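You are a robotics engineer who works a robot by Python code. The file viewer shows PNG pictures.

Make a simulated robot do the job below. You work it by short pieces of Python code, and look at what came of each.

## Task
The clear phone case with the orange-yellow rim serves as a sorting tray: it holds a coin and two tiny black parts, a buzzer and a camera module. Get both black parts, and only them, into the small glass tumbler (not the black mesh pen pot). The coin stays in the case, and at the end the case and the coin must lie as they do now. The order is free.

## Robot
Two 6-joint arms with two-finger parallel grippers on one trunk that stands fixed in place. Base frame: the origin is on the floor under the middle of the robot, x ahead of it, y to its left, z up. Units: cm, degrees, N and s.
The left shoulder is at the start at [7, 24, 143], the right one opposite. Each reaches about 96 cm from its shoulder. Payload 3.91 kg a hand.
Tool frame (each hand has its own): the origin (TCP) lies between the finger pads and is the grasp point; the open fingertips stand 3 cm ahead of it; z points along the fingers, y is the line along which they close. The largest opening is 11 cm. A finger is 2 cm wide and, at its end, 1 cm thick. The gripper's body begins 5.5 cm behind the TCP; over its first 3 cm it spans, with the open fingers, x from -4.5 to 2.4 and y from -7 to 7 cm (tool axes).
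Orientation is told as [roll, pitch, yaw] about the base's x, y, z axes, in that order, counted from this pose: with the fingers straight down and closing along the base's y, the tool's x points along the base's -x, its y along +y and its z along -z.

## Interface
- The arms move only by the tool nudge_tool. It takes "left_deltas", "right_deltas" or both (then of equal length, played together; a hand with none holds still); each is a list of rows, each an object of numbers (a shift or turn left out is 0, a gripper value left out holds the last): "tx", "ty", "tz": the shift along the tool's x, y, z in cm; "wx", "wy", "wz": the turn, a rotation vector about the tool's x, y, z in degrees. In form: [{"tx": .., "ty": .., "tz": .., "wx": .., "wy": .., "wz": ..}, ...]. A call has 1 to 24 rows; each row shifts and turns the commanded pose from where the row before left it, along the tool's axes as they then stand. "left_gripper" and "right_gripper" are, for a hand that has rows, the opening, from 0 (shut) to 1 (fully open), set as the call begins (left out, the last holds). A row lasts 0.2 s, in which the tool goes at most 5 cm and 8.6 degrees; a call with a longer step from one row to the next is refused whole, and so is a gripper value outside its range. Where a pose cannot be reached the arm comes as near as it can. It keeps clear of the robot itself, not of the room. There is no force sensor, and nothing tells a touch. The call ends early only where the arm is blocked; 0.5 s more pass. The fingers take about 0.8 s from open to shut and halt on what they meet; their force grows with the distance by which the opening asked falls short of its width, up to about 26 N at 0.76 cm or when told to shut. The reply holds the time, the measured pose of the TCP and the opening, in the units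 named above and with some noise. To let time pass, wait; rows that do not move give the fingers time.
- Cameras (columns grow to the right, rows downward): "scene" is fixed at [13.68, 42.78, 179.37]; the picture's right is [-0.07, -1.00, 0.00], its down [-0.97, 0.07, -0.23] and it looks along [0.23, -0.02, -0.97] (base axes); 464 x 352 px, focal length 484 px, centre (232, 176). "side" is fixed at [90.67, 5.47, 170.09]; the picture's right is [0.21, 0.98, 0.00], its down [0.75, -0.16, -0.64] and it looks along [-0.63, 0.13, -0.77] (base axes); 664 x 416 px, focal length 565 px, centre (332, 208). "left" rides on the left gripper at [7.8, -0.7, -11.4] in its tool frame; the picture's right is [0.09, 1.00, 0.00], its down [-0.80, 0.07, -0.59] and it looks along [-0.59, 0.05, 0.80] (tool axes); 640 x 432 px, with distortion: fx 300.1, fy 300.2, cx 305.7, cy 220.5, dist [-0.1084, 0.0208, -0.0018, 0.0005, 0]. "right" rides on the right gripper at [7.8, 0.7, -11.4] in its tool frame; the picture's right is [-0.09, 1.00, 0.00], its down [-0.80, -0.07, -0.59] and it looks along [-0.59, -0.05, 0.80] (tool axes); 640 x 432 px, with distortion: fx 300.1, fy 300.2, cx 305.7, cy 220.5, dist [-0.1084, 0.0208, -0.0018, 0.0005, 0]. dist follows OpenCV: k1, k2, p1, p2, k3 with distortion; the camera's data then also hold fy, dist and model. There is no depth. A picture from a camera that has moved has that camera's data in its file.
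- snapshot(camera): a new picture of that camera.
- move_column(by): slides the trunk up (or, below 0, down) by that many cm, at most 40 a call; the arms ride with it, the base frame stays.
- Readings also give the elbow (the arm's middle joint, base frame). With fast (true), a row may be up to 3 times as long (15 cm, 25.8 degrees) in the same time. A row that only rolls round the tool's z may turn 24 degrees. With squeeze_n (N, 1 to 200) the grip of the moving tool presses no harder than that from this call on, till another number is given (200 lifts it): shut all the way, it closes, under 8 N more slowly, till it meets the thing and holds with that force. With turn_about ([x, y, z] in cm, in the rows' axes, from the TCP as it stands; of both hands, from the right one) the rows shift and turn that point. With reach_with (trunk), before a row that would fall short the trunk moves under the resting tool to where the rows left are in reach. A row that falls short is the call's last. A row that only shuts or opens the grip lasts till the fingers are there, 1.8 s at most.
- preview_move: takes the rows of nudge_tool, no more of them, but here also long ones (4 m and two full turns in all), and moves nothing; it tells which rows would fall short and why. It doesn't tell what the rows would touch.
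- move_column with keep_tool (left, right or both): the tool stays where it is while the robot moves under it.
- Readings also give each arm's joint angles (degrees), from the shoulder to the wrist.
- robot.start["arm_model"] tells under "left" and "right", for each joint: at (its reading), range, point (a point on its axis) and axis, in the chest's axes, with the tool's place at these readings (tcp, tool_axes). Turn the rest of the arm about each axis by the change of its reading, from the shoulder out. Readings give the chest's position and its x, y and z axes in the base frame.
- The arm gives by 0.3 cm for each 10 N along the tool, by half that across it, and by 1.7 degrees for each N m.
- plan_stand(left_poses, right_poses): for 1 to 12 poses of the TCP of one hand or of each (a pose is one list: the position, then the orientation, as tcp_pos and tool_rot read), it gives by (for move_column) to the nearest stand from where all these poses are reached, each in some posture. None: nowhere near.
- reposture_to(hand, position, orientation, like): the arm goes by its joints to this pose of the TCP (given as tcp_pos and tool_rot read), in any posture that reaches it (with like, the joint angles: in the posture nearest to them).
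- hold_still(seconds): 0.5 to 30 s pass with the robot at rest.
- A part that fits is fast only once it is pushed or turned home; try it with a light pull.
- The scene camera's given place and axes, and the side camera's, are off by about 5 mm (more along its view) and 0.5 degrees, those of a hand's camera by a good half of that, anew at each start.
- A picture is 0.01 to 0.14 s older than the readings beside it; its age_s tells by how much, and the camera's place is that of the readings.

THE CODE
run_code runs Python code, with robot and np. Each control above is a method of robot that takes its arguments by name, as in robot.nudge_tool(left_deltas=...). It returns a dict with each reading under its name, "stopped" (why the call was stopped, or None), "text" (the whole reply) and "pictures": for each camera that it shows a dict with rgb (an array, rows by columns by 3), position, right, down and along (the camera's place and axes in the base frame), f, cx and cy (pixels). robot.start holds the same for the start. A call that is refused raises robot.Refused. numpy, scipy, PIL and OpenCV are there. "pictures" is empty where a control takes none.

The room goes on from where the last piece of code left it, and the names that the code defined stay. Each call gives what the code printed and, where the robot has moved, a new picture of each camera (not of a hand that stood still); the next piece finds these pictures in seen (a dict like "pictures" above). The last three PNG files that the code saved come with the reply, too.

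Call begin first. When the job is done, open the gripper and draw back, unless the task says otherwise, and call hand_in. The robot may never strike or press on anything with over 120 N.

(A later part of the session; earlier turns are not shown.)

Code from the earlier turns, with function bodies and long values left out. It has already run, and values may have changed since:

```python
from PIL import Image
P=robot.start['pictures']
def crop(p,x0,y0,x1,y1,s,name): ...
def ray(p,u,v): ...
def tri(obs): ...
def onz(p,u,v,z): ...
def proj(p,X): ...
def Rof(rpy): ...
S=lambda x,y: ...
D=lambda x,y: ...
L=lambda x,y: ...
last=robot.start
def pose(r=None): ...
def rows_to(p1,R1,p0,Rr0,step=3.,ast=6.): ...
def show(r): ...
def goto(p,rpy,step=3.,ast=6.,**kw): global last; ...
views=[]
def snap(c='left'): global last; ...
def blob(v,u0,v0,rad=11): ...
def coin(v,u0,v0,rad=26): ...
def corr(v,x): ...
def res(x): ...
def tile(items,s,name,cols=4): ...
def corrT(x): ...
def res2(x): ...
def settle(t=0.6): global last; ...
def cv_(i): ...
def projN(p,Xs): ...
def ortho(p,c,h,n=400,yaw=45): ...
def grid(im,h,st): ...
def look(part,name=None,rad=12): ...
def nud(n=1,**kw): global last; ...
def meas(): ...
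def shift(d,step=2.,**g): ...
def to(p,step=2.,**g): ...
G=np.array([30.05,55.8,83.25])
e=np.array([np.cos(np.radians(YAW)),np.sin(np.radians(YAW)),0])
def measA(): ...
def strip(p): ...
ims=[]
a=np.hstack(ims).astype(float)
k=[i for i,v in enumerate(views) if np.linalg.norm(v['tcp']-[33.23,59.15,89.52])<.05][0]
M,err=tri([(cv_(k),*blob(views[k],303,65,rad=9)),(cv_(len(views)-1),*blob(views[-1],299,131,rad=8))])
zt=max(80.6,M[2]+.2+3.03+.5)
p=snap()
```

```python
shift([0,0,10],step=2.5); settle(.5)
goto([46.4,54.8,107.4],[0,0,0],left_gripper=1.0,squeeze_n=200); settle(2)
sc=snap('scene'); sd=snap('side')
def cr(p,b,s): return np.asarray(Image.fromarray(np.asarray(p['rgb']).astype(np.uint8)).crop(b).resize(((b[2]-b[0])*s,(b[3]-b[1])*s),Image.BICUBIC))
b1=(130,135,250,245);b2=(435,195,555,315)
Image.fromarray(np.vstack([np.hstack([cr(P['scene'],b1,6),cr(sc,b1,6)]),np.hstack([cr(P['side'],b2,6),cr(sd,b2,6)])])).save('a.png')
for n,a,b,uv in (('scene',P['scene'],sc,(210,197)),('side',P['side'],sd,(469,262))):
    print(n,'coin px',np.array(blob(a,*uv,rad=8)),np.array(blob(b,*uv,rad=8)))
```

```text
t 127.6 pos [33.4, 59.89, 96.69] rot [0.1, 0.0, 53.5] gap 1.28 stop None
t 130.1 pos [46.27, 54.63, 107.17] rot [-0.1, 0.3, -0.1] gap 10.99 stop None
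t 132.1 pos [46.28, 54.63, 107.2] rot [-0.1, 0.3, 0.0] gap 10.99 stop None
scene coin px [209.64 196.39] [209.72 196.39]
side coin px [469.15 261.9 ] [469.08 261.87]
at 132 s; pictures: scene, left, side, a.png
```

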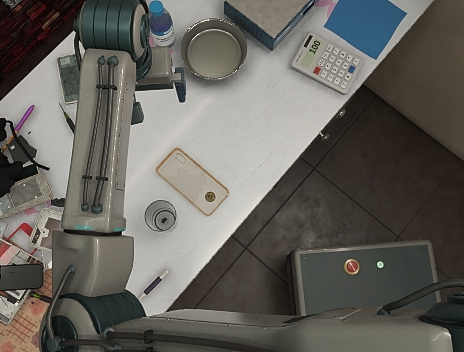

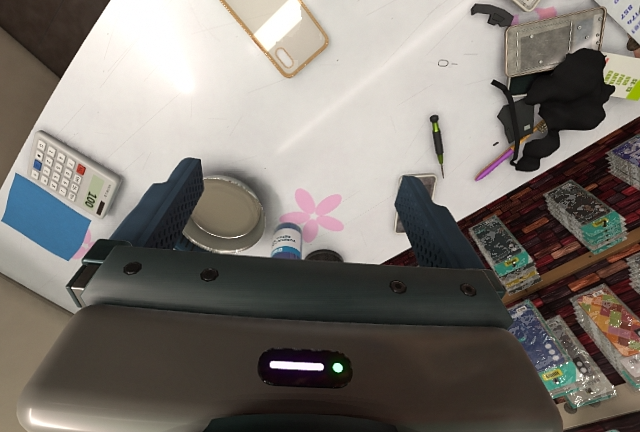

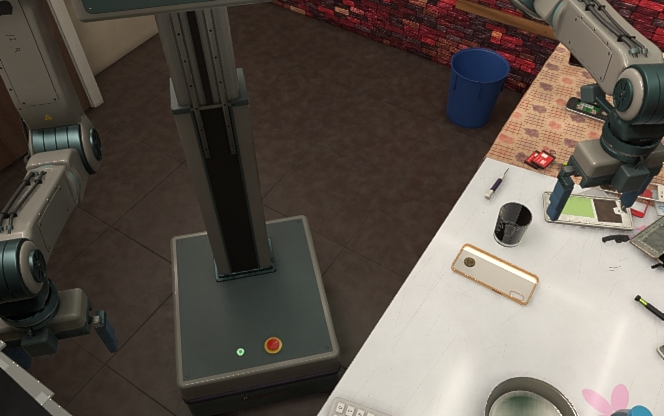

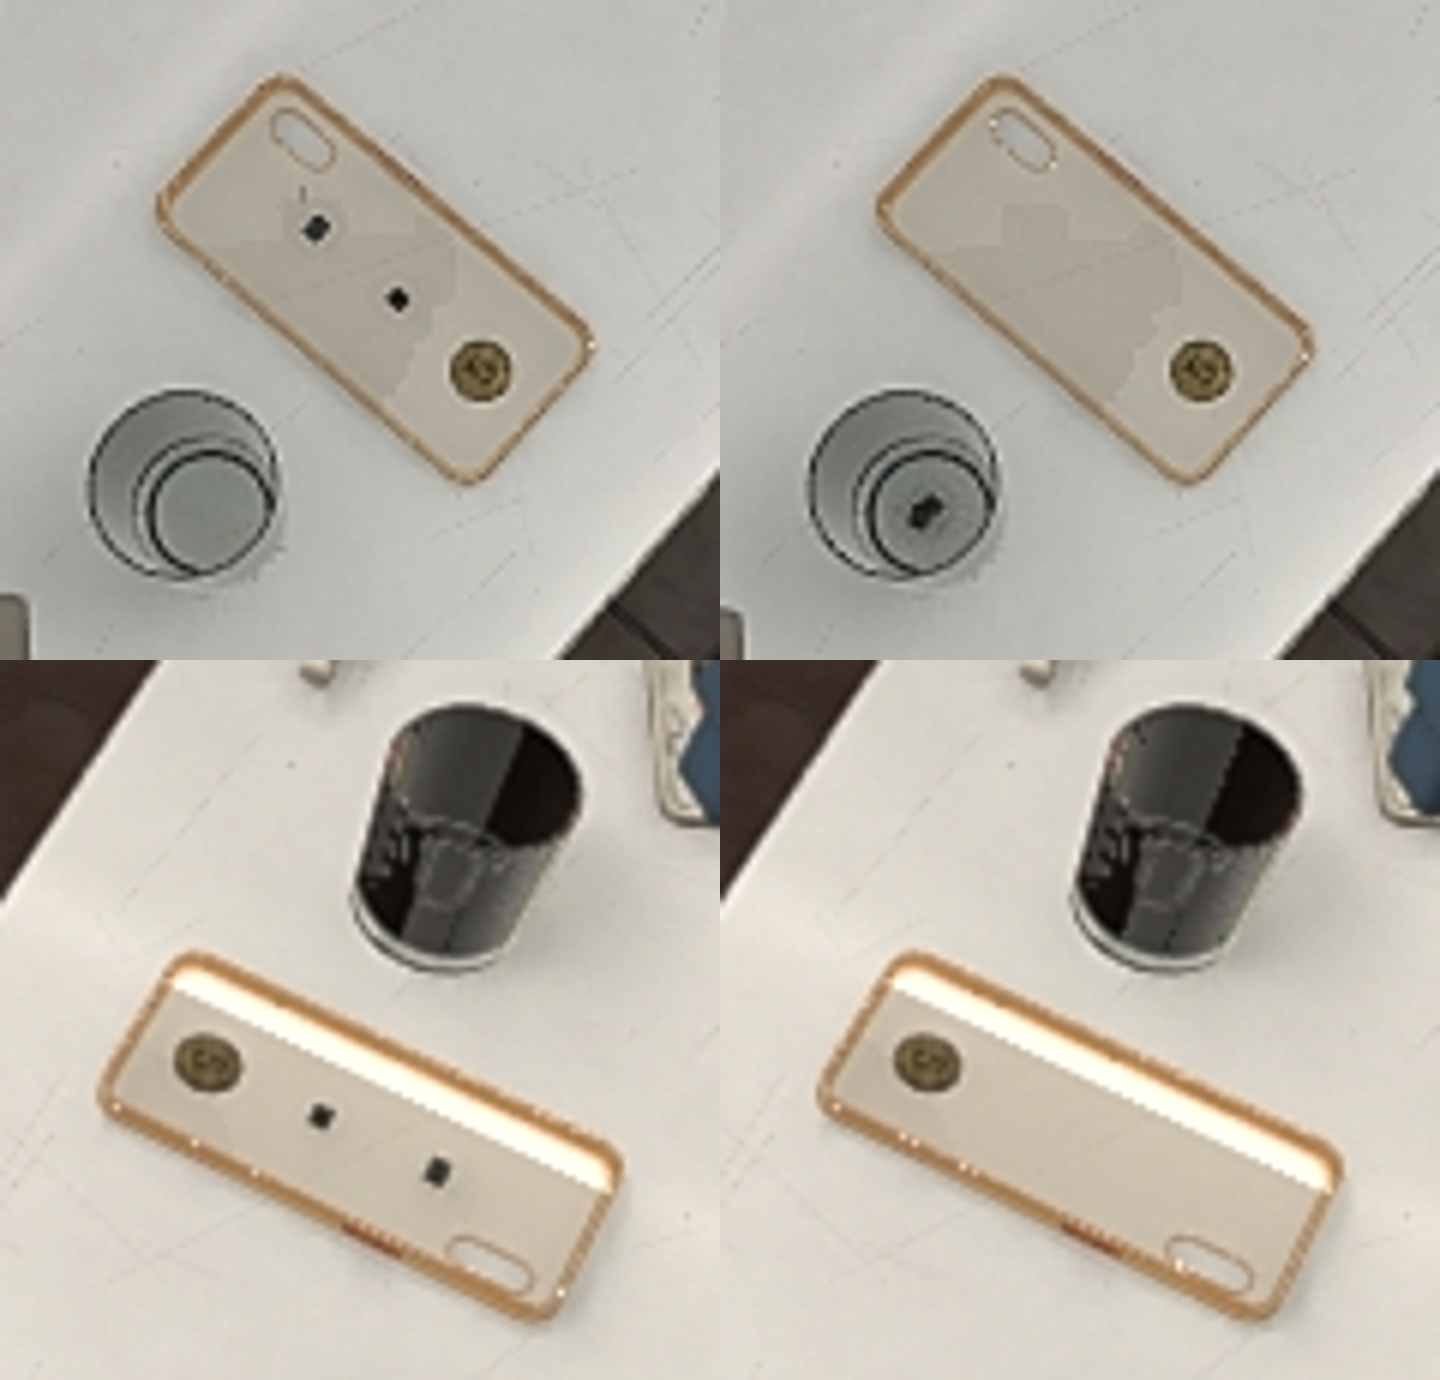

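Request:
hand_in()

```text
Handed in.
```

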